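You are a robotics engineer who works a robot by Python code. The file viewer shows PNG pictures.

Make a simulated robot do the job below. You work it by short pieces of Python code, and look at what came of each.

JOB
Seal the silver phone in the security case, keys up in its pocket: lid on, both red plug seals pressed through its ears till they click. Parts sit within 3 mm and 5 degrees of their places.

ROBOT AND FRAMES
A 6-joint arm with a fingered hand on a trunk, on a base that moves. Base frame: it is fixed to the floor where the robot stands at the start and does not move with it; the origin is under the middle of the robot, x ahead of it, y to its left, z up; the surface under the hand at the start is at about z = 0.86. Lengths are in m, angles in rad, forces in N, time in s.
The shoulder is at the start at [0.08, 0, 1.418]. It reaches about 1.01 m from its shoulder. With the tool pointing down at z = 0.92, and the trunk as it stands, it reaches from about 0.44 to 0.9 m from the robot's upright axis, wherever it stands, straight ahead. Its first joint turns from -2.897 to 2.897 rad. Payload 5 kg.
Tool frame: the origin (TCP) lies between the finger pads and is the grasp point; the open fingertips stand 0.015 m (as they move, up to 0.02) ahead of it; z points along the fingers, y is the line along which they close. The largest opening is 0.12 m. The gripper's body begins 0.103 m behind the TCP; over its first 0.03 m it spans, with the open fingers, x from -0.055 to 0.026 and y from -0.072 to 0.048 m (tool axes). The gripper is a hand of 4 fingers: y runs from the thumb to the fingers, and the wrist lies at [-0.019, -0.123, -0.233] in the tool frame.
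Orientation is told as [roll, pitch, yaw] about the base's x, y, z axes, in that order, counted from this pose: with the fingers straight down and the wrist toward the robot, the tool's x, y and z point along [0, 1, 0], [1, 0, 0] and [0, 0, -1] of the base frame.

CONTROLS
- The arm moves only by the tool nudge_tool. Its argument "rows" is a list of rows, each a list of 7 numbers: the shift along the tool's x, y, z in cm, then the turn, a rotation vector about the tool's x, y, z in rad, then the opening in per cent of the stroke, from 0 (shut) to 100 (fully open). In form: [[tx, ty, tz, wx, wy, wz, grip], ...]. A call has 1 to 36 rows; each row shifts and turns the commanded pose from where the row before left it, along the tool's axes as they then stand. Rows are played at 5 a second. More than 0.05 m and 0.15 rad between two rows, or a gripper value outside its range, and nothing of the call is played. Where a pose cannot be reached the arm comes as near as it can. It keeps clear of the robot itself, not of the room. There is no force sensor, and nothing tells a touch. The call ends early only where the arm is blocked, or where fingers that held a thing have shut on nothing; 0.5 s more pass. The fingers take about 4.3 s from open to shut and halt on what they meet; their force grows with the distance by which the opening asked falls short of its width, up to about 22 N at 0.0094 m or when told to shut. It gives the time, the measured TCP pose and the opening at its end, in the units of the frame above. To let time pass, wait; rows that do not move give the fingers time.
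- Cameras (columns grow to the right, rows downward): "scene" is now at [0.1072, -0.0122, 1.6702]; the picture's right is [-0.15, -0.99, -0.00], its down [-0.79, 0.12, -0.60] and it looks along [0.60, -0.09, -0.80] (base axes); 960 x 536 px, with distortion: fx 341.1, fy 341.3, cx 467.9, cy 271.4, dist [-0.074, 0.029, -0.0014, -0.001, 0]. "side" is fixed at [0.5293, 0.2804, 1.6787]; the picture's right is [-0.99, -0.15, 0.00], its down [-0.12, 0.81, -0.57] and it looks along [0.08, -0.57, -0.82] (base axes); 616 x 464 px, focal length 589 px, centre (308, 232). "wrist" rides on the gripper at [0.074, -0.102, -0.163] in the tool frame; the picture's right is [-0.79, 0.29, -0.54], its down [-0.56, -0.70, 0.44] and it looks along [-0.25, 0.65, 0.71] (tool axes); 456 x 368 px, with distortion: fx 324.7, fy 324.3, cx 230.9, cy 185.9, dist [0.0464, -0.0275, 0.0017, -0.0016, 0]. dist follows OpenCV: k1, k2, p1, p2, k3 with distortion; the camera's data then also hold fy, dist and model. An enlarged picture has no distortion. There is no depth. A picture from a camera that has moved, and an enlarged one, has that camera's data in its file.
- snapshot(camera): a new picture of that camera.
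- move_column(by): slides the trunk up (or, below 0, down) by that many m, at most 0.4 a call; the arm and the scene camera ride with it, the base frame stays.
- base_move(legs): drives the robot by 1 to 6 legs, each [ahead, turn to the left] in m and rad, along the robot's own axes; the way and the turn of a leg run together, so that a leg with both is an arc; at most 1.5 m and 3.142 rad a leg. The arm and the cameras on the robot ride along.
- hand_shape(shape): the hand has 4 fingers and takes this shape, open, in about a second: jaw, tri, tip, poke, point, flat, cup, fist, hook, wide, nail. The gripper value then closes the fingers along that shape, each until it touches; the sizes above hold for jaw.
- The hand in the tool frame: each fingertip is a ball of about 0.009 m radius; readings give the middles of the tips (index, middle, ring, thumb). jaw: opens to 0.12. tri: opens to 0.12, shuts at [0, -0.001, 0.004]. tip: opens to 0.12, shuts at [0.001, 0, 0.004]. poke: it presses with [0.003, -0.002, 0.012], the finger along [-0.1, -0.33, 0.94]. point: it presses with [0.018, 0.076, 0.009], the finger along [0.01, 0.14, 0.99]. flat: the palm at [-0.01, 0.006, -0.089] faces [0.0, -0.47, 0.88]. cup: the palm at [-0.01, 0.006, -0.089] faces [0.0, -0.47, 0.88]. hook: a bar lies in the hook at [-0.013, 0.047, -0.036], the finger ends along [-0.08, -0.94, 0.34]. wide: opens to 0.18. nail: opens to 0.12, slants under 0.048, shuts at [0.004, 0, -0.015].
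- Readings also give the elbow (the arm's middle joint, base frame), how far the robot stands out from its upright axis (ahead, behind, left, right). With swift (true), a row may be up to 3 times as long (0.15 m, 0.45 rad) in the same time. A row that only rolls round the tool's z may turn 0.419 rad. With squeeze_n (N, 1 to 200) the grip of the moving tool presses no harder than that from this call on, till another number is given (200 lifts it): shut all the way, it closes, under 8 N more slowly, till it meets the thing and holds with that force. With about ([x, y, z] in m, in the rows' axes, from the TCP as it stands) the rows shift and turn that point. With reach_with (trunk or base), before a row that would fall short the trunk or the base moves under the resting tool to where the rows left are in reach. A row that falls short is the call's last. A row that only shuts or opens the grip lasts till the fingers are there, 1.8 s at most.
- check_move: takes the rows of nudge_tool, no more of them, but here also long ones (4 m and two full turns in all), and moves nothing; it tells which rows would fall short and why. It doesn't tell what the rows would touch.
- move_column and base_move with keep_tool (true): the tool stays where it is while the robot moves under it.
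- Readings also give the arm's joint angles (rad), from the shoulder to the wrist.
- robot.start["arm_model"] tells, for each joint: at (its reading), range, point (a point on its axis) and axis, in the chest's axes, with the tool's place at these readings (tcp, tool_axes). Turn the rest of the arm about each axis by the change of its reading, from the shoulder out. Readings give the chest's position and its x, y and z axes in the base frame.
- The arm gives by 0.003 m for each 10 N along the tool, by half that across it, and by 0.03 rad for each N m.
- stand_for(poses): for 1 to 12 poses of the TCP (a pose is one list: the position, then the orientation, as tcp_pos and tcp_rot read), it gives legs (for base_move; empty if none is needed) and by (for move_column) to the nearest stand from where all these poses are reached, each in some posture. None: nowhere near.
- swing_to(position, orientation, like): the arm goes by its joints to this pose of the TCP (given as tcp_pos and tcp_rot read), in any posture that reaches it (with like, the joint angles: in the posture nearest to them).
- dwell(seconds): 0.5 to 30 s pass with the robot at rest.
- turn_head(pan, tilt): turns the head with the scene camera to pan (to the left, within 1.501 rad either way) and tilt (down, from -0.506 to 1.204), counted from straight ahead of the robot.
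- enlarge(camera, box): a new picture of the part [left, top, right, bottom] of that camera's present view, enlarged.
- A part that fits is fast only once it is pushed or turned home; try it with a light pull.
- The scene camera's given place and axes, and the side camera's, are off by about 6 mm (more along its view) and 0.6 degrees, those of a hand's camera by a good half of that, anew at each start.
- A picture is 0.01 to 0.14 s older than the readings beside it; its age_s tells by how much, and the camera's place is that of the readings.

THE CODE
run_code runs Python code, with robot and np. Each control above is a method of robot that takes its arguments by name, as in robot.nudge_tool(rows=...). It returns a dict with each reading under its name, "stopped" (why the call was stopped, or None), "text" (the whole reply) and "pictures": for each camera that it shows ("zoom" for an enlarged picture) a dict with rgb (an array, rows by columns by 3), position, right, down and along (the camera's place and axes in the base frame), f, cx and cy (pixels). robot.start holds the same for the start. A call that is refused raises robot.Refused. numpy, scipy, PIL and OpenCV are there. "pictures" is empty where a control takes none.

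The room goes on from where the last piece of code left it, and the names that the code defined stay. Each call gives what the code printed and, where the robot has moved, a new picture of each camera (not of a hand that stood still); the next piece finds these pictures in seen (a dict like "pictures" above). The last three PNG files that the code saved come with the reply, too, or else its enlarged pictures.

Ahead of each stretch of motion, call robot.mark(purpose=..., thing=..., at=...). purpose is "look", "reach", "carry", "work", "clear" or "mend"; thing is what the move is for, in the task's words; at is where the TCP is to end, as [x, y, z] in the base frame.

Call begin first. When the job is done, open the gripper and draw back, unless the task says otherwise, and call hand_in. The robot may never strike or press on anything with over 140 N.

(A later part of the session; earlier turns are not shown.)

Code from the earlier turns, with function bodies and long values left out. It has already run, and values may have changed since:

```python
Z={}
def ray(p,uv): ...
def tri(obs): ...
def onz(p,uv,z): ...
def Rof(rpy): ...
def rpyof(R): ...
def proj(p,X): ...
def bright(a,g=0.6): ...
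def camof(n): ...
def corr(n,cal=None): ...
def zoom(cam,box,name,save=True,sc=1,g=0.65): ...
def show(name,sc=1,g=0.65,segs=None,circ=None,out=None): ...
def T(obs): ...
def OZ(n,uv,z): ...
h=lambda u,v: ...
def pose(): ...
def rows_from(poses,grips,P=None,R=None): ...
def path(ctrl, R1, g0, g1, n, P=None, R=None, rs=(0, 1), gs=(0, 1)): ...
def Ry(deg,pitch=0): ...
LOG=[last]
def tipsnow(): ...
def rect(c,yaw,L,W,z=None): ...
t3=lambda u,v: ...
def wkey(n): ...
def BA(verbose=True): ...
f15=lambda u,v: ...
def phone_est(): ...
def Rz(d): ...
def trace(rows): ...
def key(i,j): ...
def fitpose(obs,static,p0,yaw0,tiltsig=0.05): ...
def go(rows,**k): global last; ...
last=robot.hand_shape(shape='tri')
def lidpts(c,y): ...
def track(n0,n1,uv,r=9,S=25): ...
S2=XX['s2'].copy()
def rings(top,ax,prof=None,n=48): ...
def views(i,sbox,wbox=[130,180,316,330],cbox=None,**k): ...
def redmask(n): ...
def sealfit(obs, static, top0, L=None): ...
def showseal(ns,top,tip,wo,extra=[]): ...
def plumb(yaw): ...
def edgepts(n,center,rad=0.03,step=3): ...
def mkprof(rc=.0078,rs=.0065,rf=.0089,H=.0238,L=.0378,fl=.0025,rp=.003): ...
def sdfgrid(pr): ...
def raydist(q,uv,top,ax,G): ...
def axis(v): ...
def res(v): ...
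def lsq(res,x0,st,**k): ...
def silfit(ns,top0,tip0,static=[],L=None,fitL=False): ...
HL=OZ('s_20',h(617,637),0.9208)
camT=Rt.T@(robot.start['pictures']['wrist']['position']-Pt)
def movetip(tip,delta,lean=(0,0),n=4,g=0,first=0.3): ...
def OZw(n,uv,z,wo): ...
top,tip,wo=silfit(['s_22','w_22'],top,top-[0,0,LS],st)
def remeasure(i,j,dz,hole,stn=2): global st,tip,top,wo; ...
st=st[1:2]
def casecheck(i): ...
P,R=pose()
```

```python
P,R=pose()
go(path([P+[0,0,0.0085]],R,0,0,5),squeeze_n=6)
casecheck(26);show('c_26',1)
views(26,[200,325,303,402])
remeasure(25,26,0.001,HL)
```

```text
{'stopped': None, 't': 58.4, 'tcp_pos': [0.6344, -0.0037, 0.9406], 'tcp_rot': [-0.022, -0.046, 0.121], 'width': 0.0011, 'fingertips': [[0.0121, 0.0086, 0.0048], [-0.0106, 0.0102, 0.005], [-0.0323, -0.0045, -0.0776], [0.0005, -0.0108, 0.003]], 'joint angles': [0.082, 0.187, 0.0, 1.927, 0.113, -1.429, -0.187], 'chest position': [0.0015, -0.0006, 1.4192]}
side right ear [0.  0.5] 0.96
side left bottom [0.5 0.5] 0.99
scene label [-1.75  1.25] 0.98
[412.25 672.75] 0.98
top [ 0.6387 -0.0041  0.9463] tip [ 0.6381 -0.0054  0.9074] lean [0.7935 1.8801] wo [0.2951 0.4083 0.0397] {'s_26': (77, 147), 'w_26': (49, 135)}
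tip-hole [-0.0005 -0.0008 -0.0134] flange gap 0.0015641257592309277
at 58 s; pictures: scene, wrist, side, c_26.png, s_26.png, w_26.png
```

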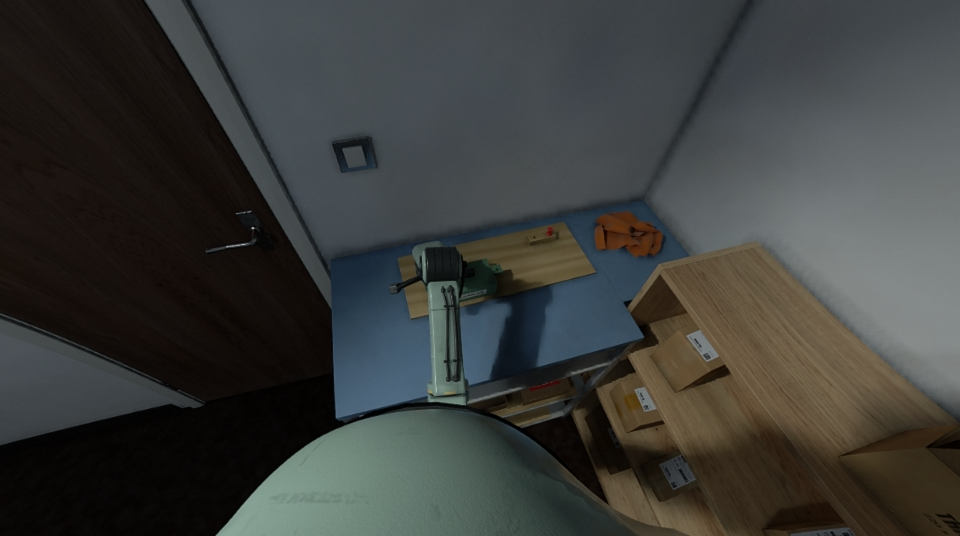

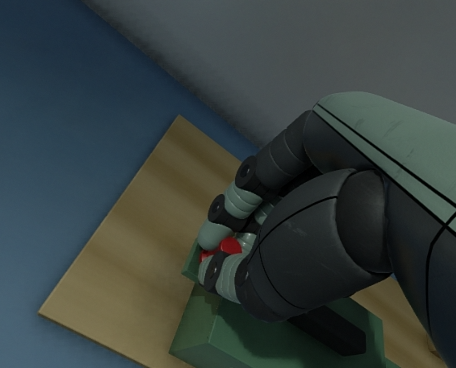

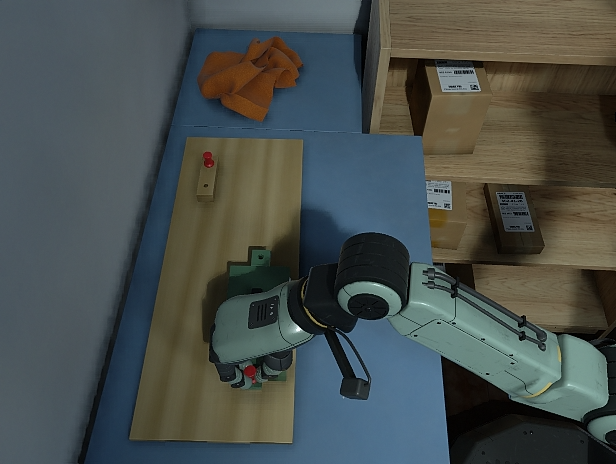

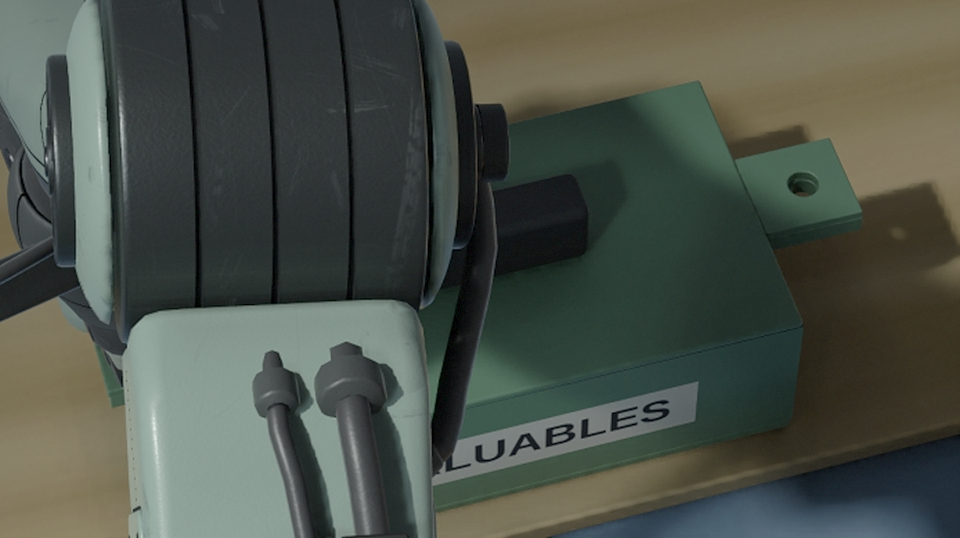

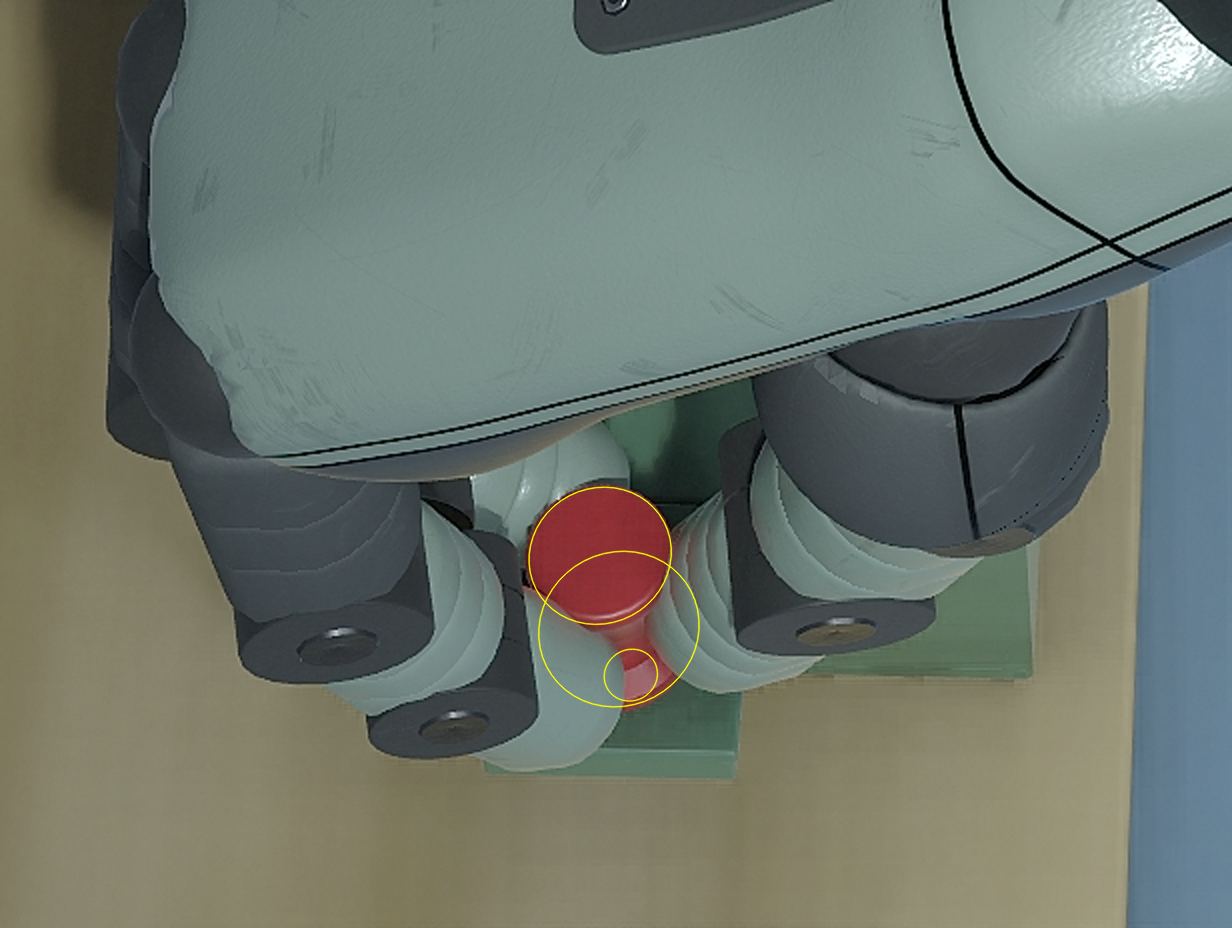

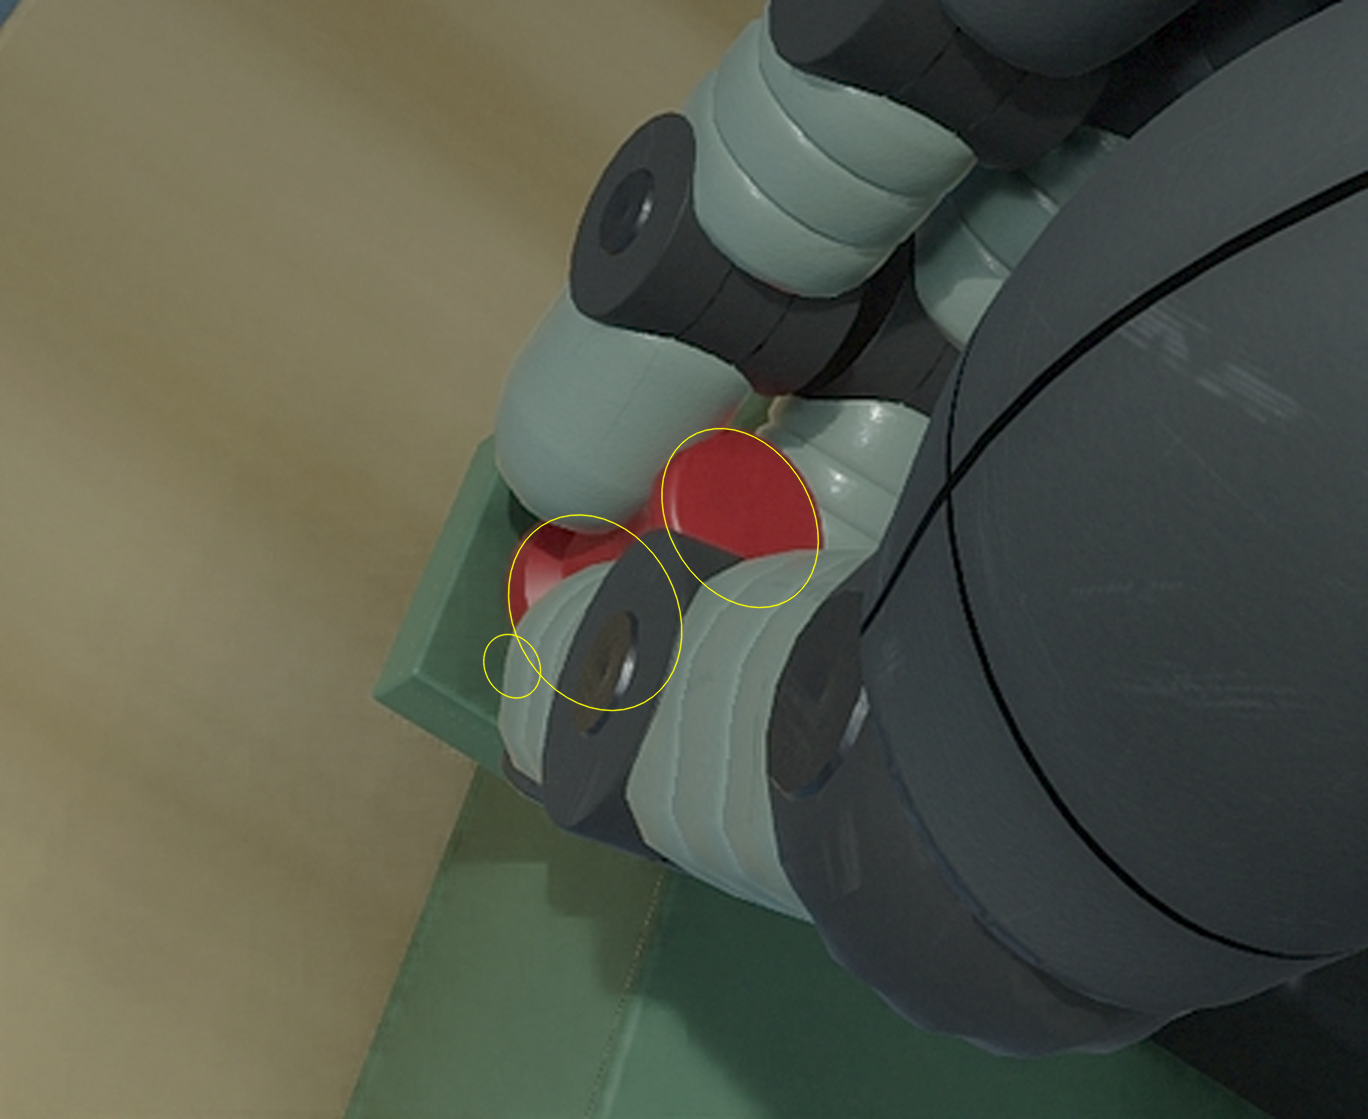

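```python
P,R=pose()
go(path([P+[0.0005,0,0.0035]],R,0,0,3))
casecheck(27);show('c_27',1)
views(27,[200,325,303,402])
remeasure(26,27,0.001,HL)
```

```text
{'stopped': None, 't': 59.2, 'tcp_pos': [0.6347, -0.0042, 0.9418], 'tcp_rot': [-0.021, -0.04, 0.122], 'width': 0.001, 'fingertips': [[0.0121, 0.0086, 0.0048], [-0.0111, 0.0111, 0.0051], [-0.0323, -0.0045, -0.0776], [0.0005, -0.0108, 0.003]], 'joint angles': [0.082, 0.19, 0.0, 1.929, 0.113, -1.44, -0.185], 'chest position': [0.0019, -0.0006, 1.4192]}
side right ear [0.   0.75] 0.93
side left bottom [1.5  0.75] 0.98
scene label [-1.    1.75] 0.98
[410.75 675.75] 0.99
top [ 0.638  -0.0038  0.9469] tip [ 0.6378 -0.0049  0.9079] lean [0.3421 1.6107] wo [ 0.6831 -1.1014  0.3297] {'s_27': (74, 147), 'w_27': (50, 134)}
tip-hole [-0.0008 -0.0003 -0.0129] flange gap 0.0020978088921743687
at 59 s; pictures: scene, wrist, side, c_27.png, s_27.png, w_27.png
```

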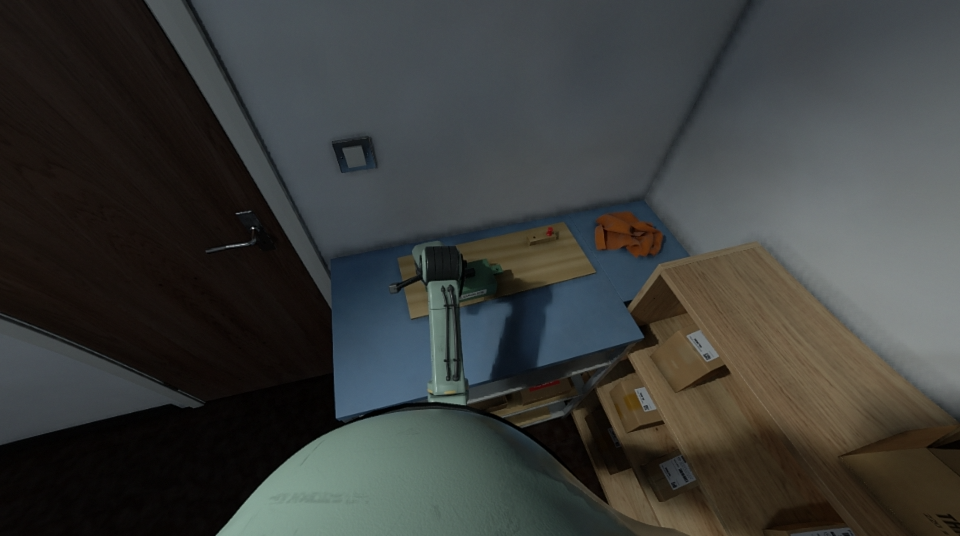

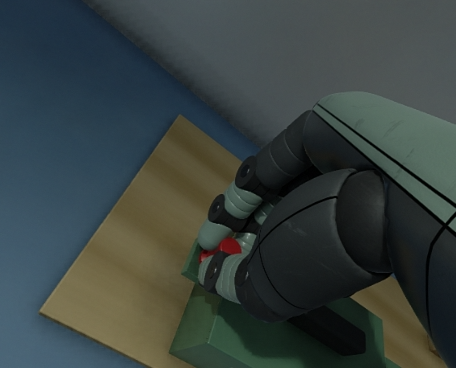

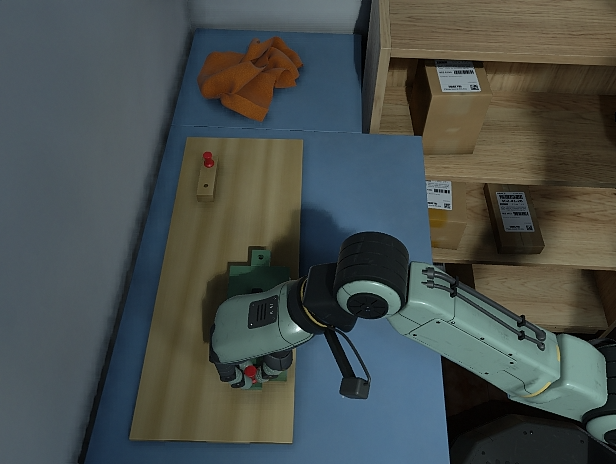

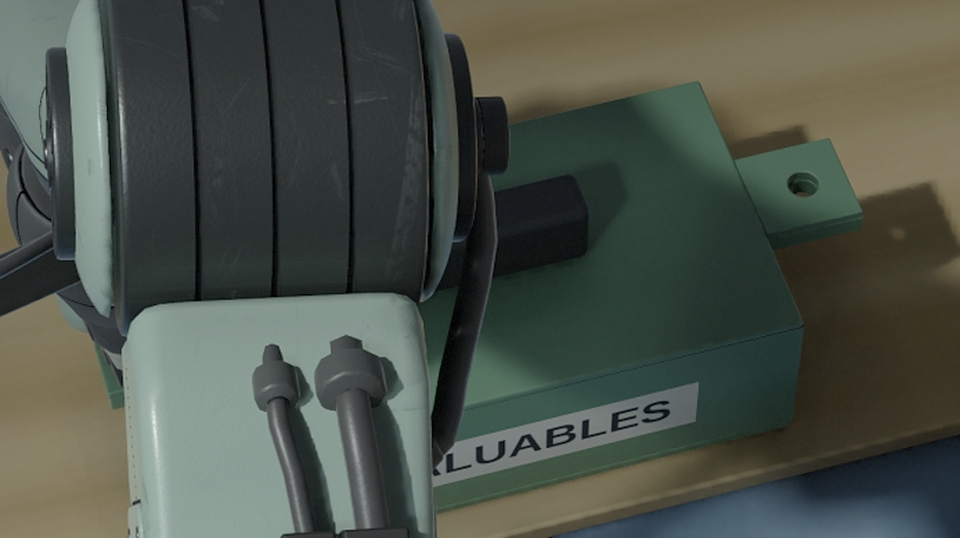

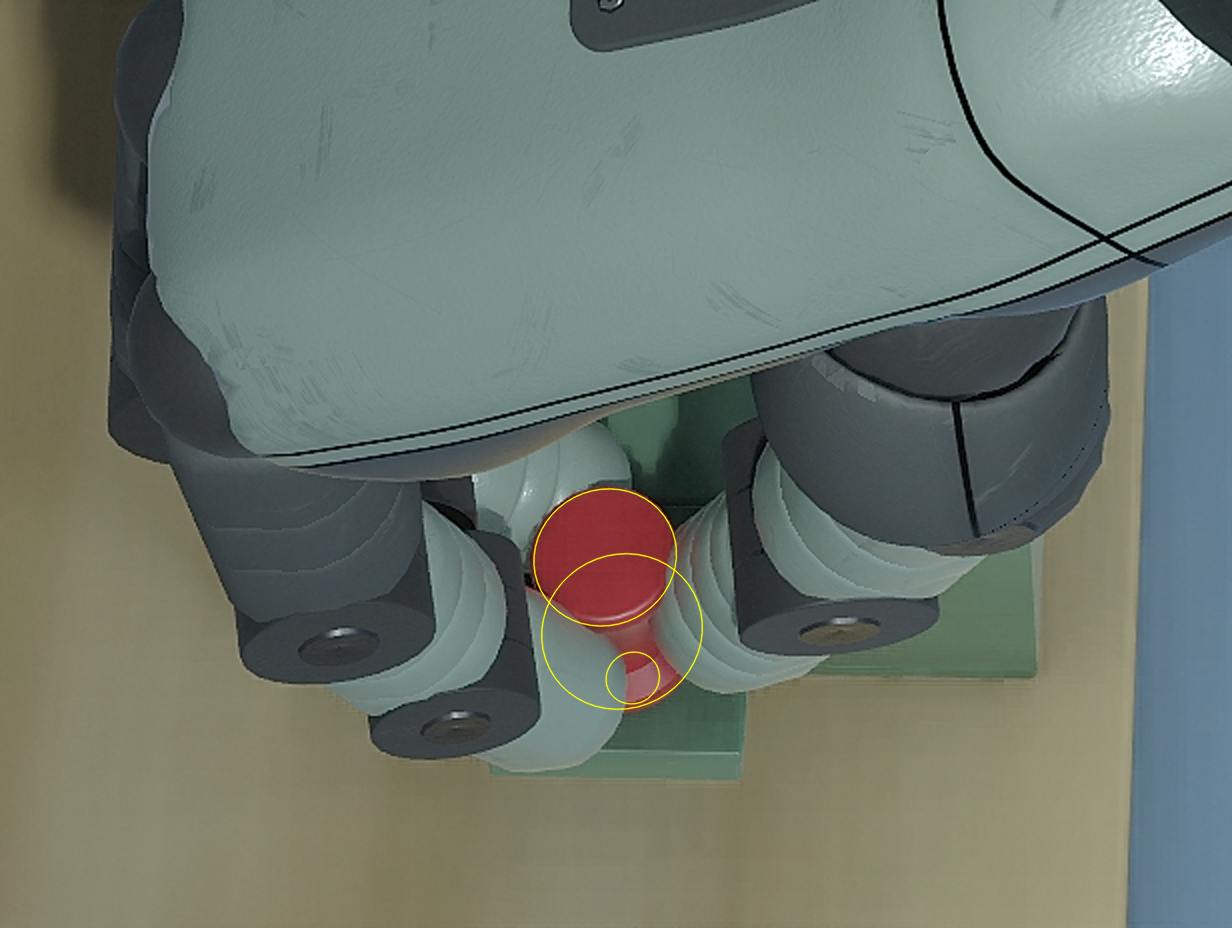

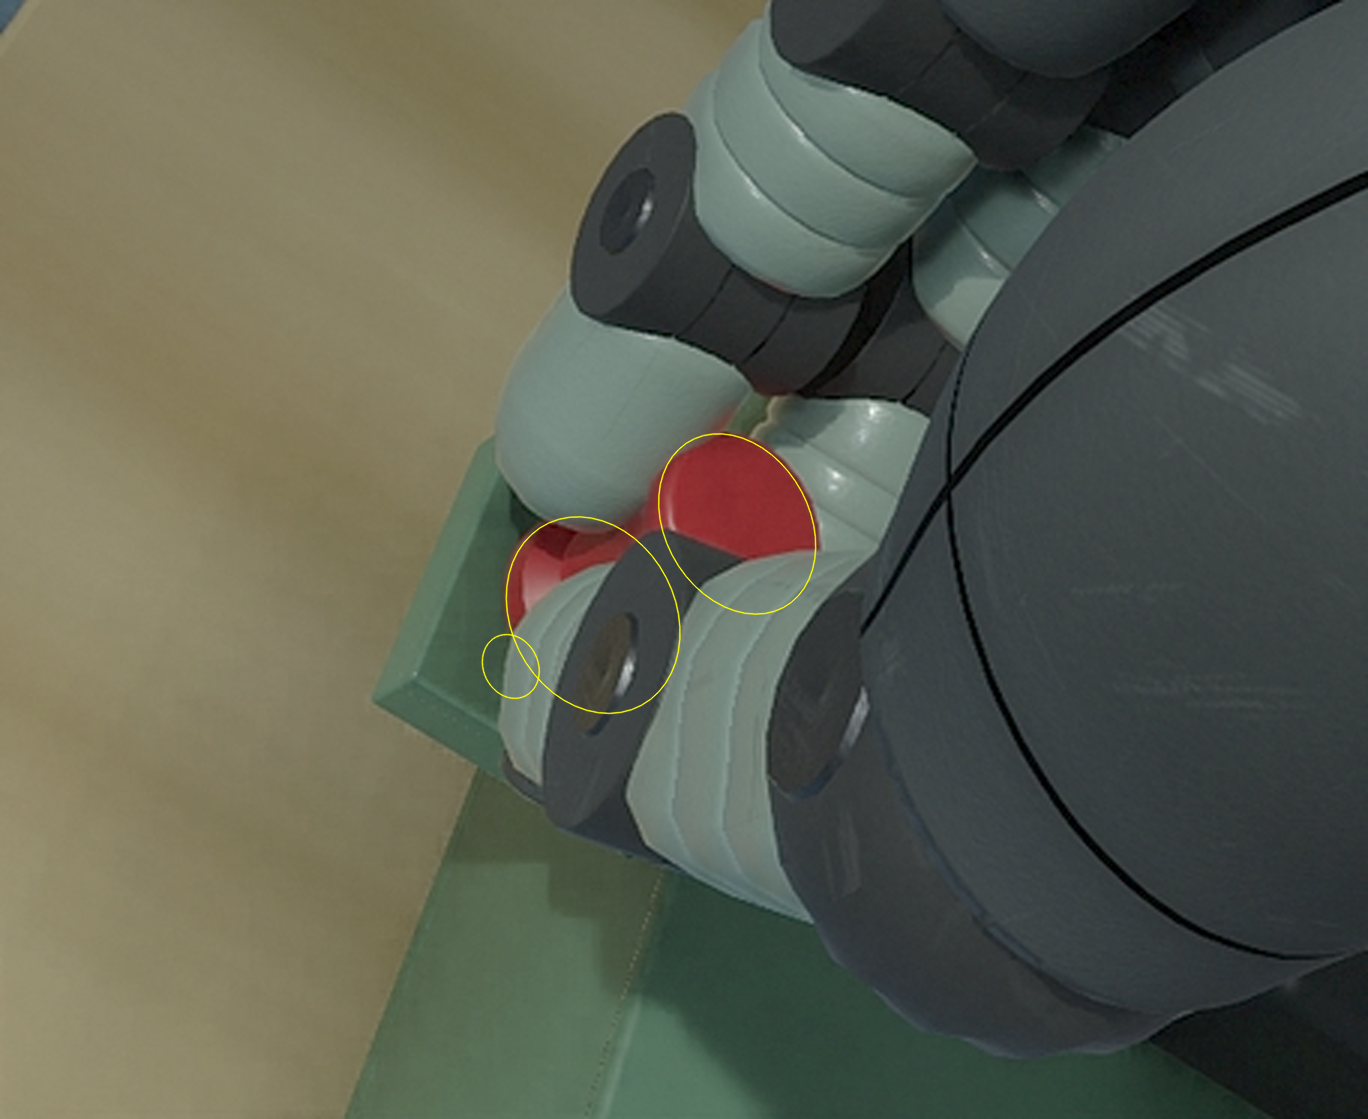

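```python
P,R=pose();Rs=Ry(-14)
tgt=np.r_[S2[:2],1.033]-Rs@np.array([0.0008,0.0008,0])
def mk():
    P,R=pose()
    return path([P+[0,0,0.06],P+[0,0,0.10],tgt+[-0.05,0.12,0.02],tgt],Rs,24,24,17,rs=(0.12,0.9))
c=robot.check_move(rows=mk()+[[0,0,3.0,0,0,0,24]])['text'];print(c)
if c.startswith('every'):
    robot.mark(purpose='clear',thing='first red plug seal',at=[0.635,-0.004,0.99])
    go([[0,0,0.2,0,0,0,0],[0,0,0.2,0,0,0,6],[0,0,0,0,0,0,24]])
    views(28,[200,325,303,402]);remeasure(27,28,-0.001,HL)
    robot.mark(purpose='reach',thing='second red plug seal',at=[float(tgt[0]),float(tgt[1]),0.906])
    go(mk())
    if last['stopped'] is None:
        last=robot.move_column(by=-0.10);LOG.append(last);print(last['text'])
    views(29,[155,115,258,192])
    zoom('scene',[410,225,508,280],'c_29',sc=1.5)
```

```text
every row is in reach
fingertips at the last pose, as now bent (base frame): [[0.808, -0.382, 1.003], [0.805, -0.405, 1.002], [0.784, -0.422, 1.086], [0.786, -0.388, 1.005]]
{'stopped': None, 't': 60.8, 'tcp_pos': [0.6346, -0.0027, 0.9399], 'tcp_rot': [-0.019, -0.043, 0.122], 'width': 0.0275, 'fingertips': [[0.0118, 0.0226, 0.0053], [-0.0106, 0.0243, 0.0056], [-0.0334, -0.0072, -0.0664], [-0.0003, -0.0252, 0.0044]], 'joint angles': [0.079, 0.19, 0.0, 1.923, 0.113, -1.433, -0.183], 'chest position': [-0.0002, 0.0001, 1.4184]}
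[429.5 697.5] 0.88
top [ 0.6383 -0.0041  0.9461] tip [ 0.6388 -0.0048  0.9071] lean [-0.6752  1.0288] wo [ 0.6166 -0.4278  1.1133] {'s_28': (96, 148), 'w_28': (103, 149)}
tip-hole [ 0.0002 -0.0003 -0.0137] flange gap 0.001345976966912077
{'stopped': None, 't': 64.7, 'tcp_pos': [0.7955, -0.3942, 1.0364], 'tcp_rot': [-0.002, -0.002, -0.245], 'width': 0.0275, 'fingertips': [[0.0118, 0.0226, 0.0053], [-0.0106, 0.0224, 0.0053], [-0.0334, -0.0072, -0.0664], [-0.0003, -0.0252, 0.0044]], 'joint angles': [0.572, 1.007, 0.0, 0.782, 0.211, -1.173, -0.349], 'chest position': [0.0, -0.0001, 1.4184]}
t: 66.4
tcp_pos: [0.7967, -0.3932, 0.9365]
tcp_rot: [-0.004, -0.002, -0.247]
width: 0.0275
shape: tri
fingertips: [[0.0118, 0.0226, 0.0053], [-0.0106, 0.0224, 0.0053], [-0.0334, -0.0072, -0.0664], [-0.0003, -0.0252, 0.0044]]
joint angles: [0.572, 1.007, 0.0, 0.78, 0.209, -1.171, -0.347]
elbow: [0.3889, -0.1988, 1.1374]
trunk travel left (down, up): [-0.598, 0.242]
robot x, y, heading: [-0.0051, 0.0004, -0.001]
stands out: [0.864, 0.296, 0.338, 0.457]
chest position: [-0.0004, -0.0002, 1.3183]
chest axes: [[1.0, 0.0, 0.0], [0.0, 1.0, 0.0001], [0.0, -0.0001, 1.0]]
head pan, tilt: [-0.155, 0.922]
at 66 s; pictures: scene, wrist, side, s_29.png, w_29.png, c_29.png
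```

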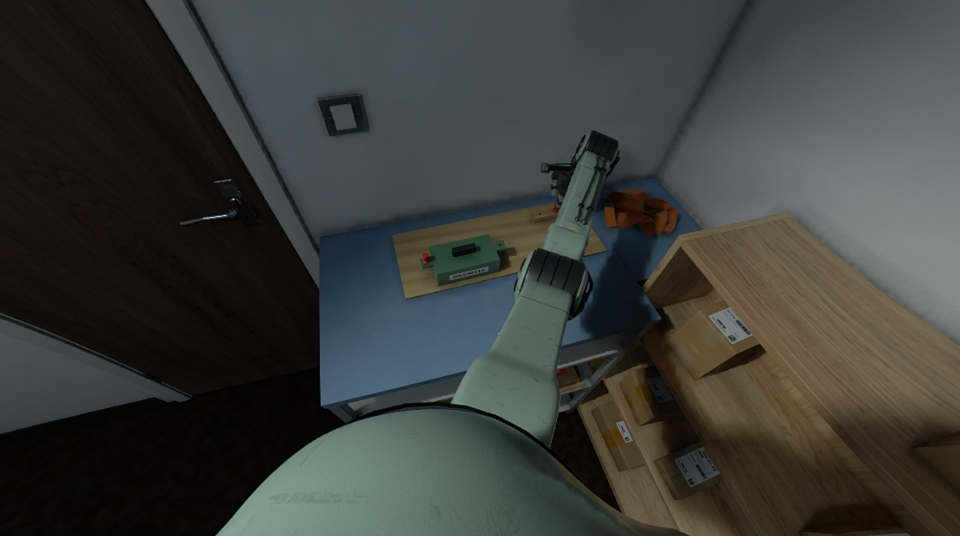

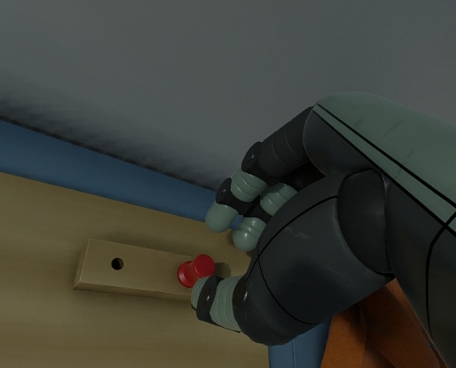

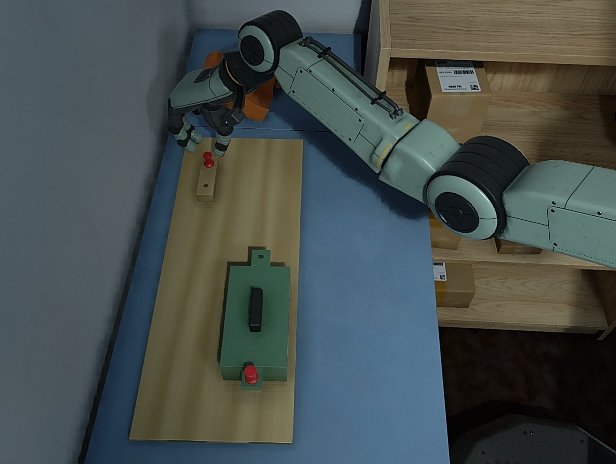

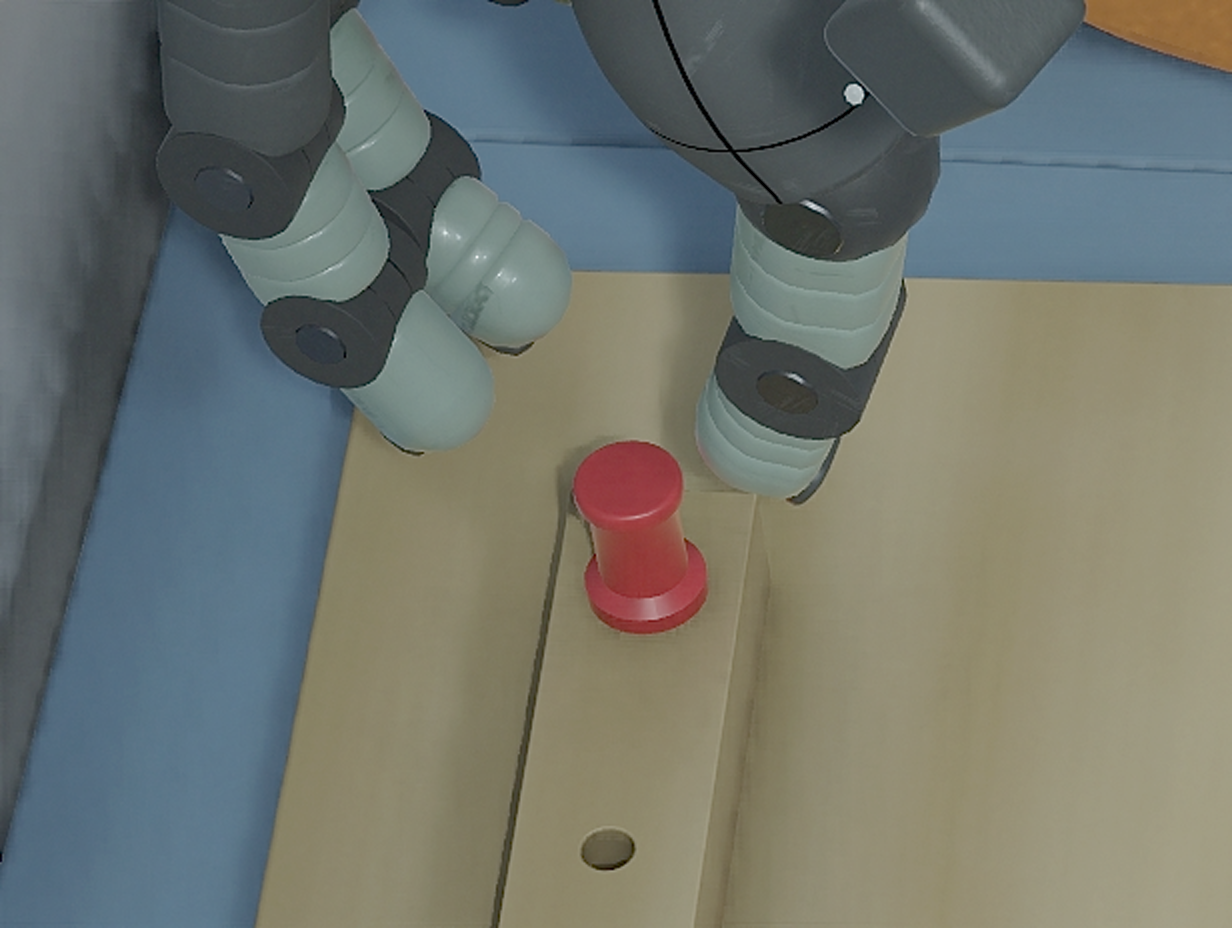

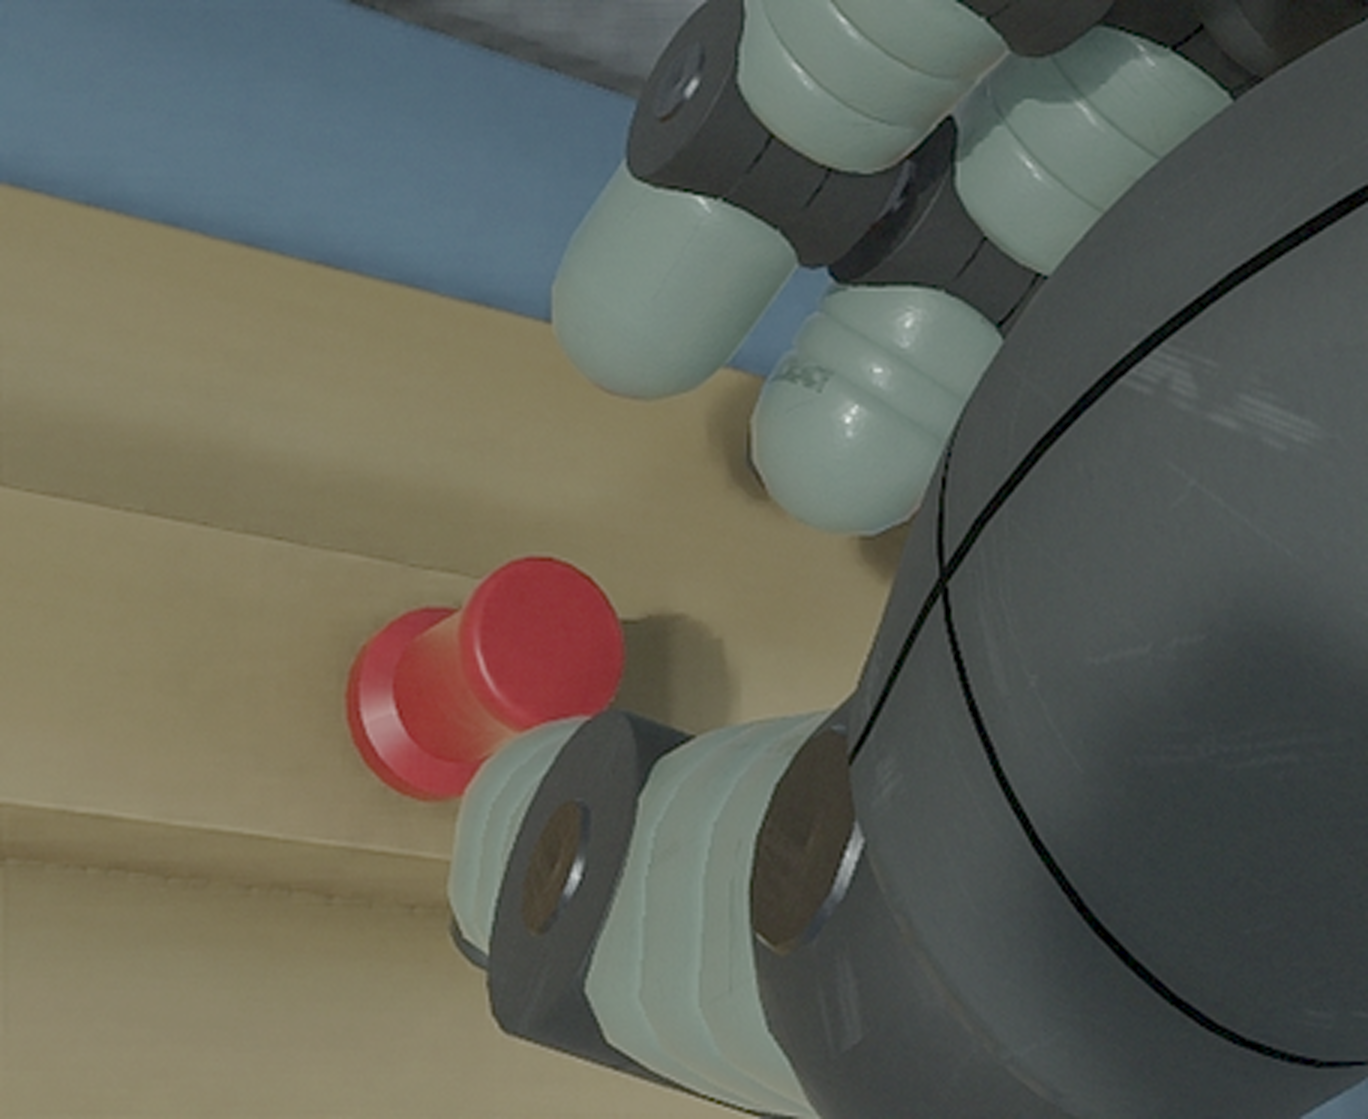

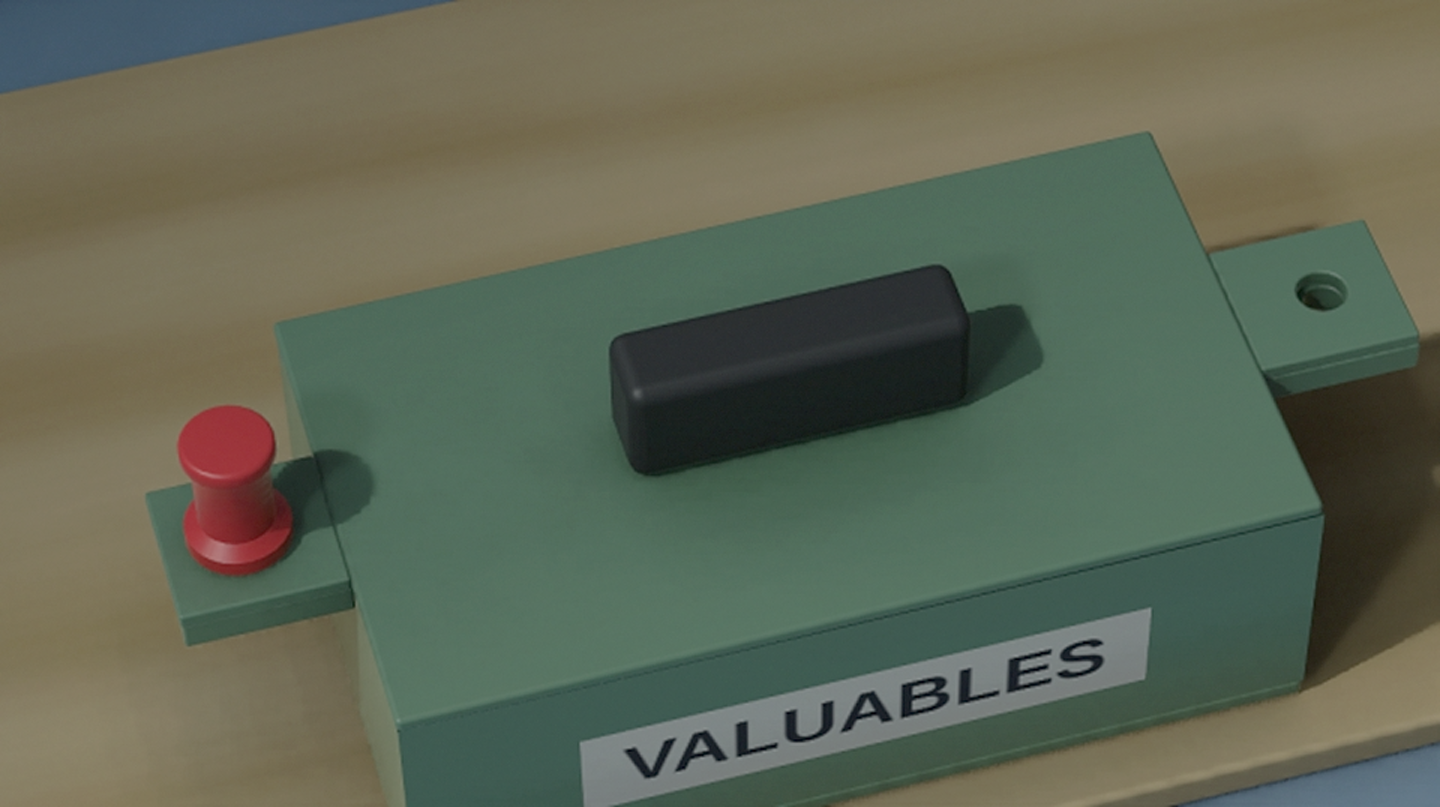

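```python
zoom('side',[200,325,303,402],'s_29a',save=False);zoom('side',[208,215,311,292],'s_29r',sc=2)
a,b,_=silfit(['s_29a','c_29'],top,tip)
print('right hole',T([('s_16b',h(649.5,126)),('c_29',f15(1321.5,291))]),'ear corner',T([('s_27',h(742,752)),('c_29',f15(183,620))]))
P,R=pose();P2=Z['w_29']['position']-R@camT
X,e=T([('s_29',h(628.5,480)),('w_29',t3(549,642))]);q=R.T@(X-P2);print(X,q,e,P2-P)
d=R@np.array([q[0]-0.0012,q[1]-0.0010,0]);dz=-(q[2]+0.0066)
print(d,dz)
if np.linalg.norm(d)<0.005 and -0.034<dz<-0.026:
    go(path([P+d+[0,0,-0.008],P+d+[0,0,dz]],R,24,24,6))
    views(30,[155,115,258,192])
```

```text
top [ 0.6386 -0.0048  0.9444] tip [ 0.6387 -0.0049  0.9054] lean [-0.1564  0.1869] wo [ 0. -0. -0.] {'s_29a': (126, 148), 'c_29': (132, 152)}
right hole (array([ 0.6636, -0.1945,  0.9204]), [0.2, 0.2]) ear corner (array([0.6225, 0.0058, 0.9193]), [0.1, 0.1])
[ 0.7989 -0.3949  0.9095] [0.0015 0.0009 0.0262] [0.7, 0.7] [ 0.0009 -0.0028 -0.0008]
[-0.0001  0.0003 -0.    ] -0.03275136635530409
{'stopped': None, 't': 67.9, 'tcp_pos': [0.798, -0.3939, 0.9047], 'tcp_rot': [-0.002, -0.002, -0.247], 'width': 0.0275, 'fingertips': [[0.0118, 0.0226, 0.0053], [-0.0106, 0.0224, 0.0053], [-0.0334, -0.0072, -0.0664], [-0.0003, -0.0252, 0.0044]], 'joint angles': [0.572, 1.002, 0.0, 0.698, 0.22, -1.086, -0.37], 'chest position': [-0.0003, -0.0003, 1.3183]}
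at 68 s; pictures: scene, wrist, side, s_29r.png, s_30.png, w_30.png
```

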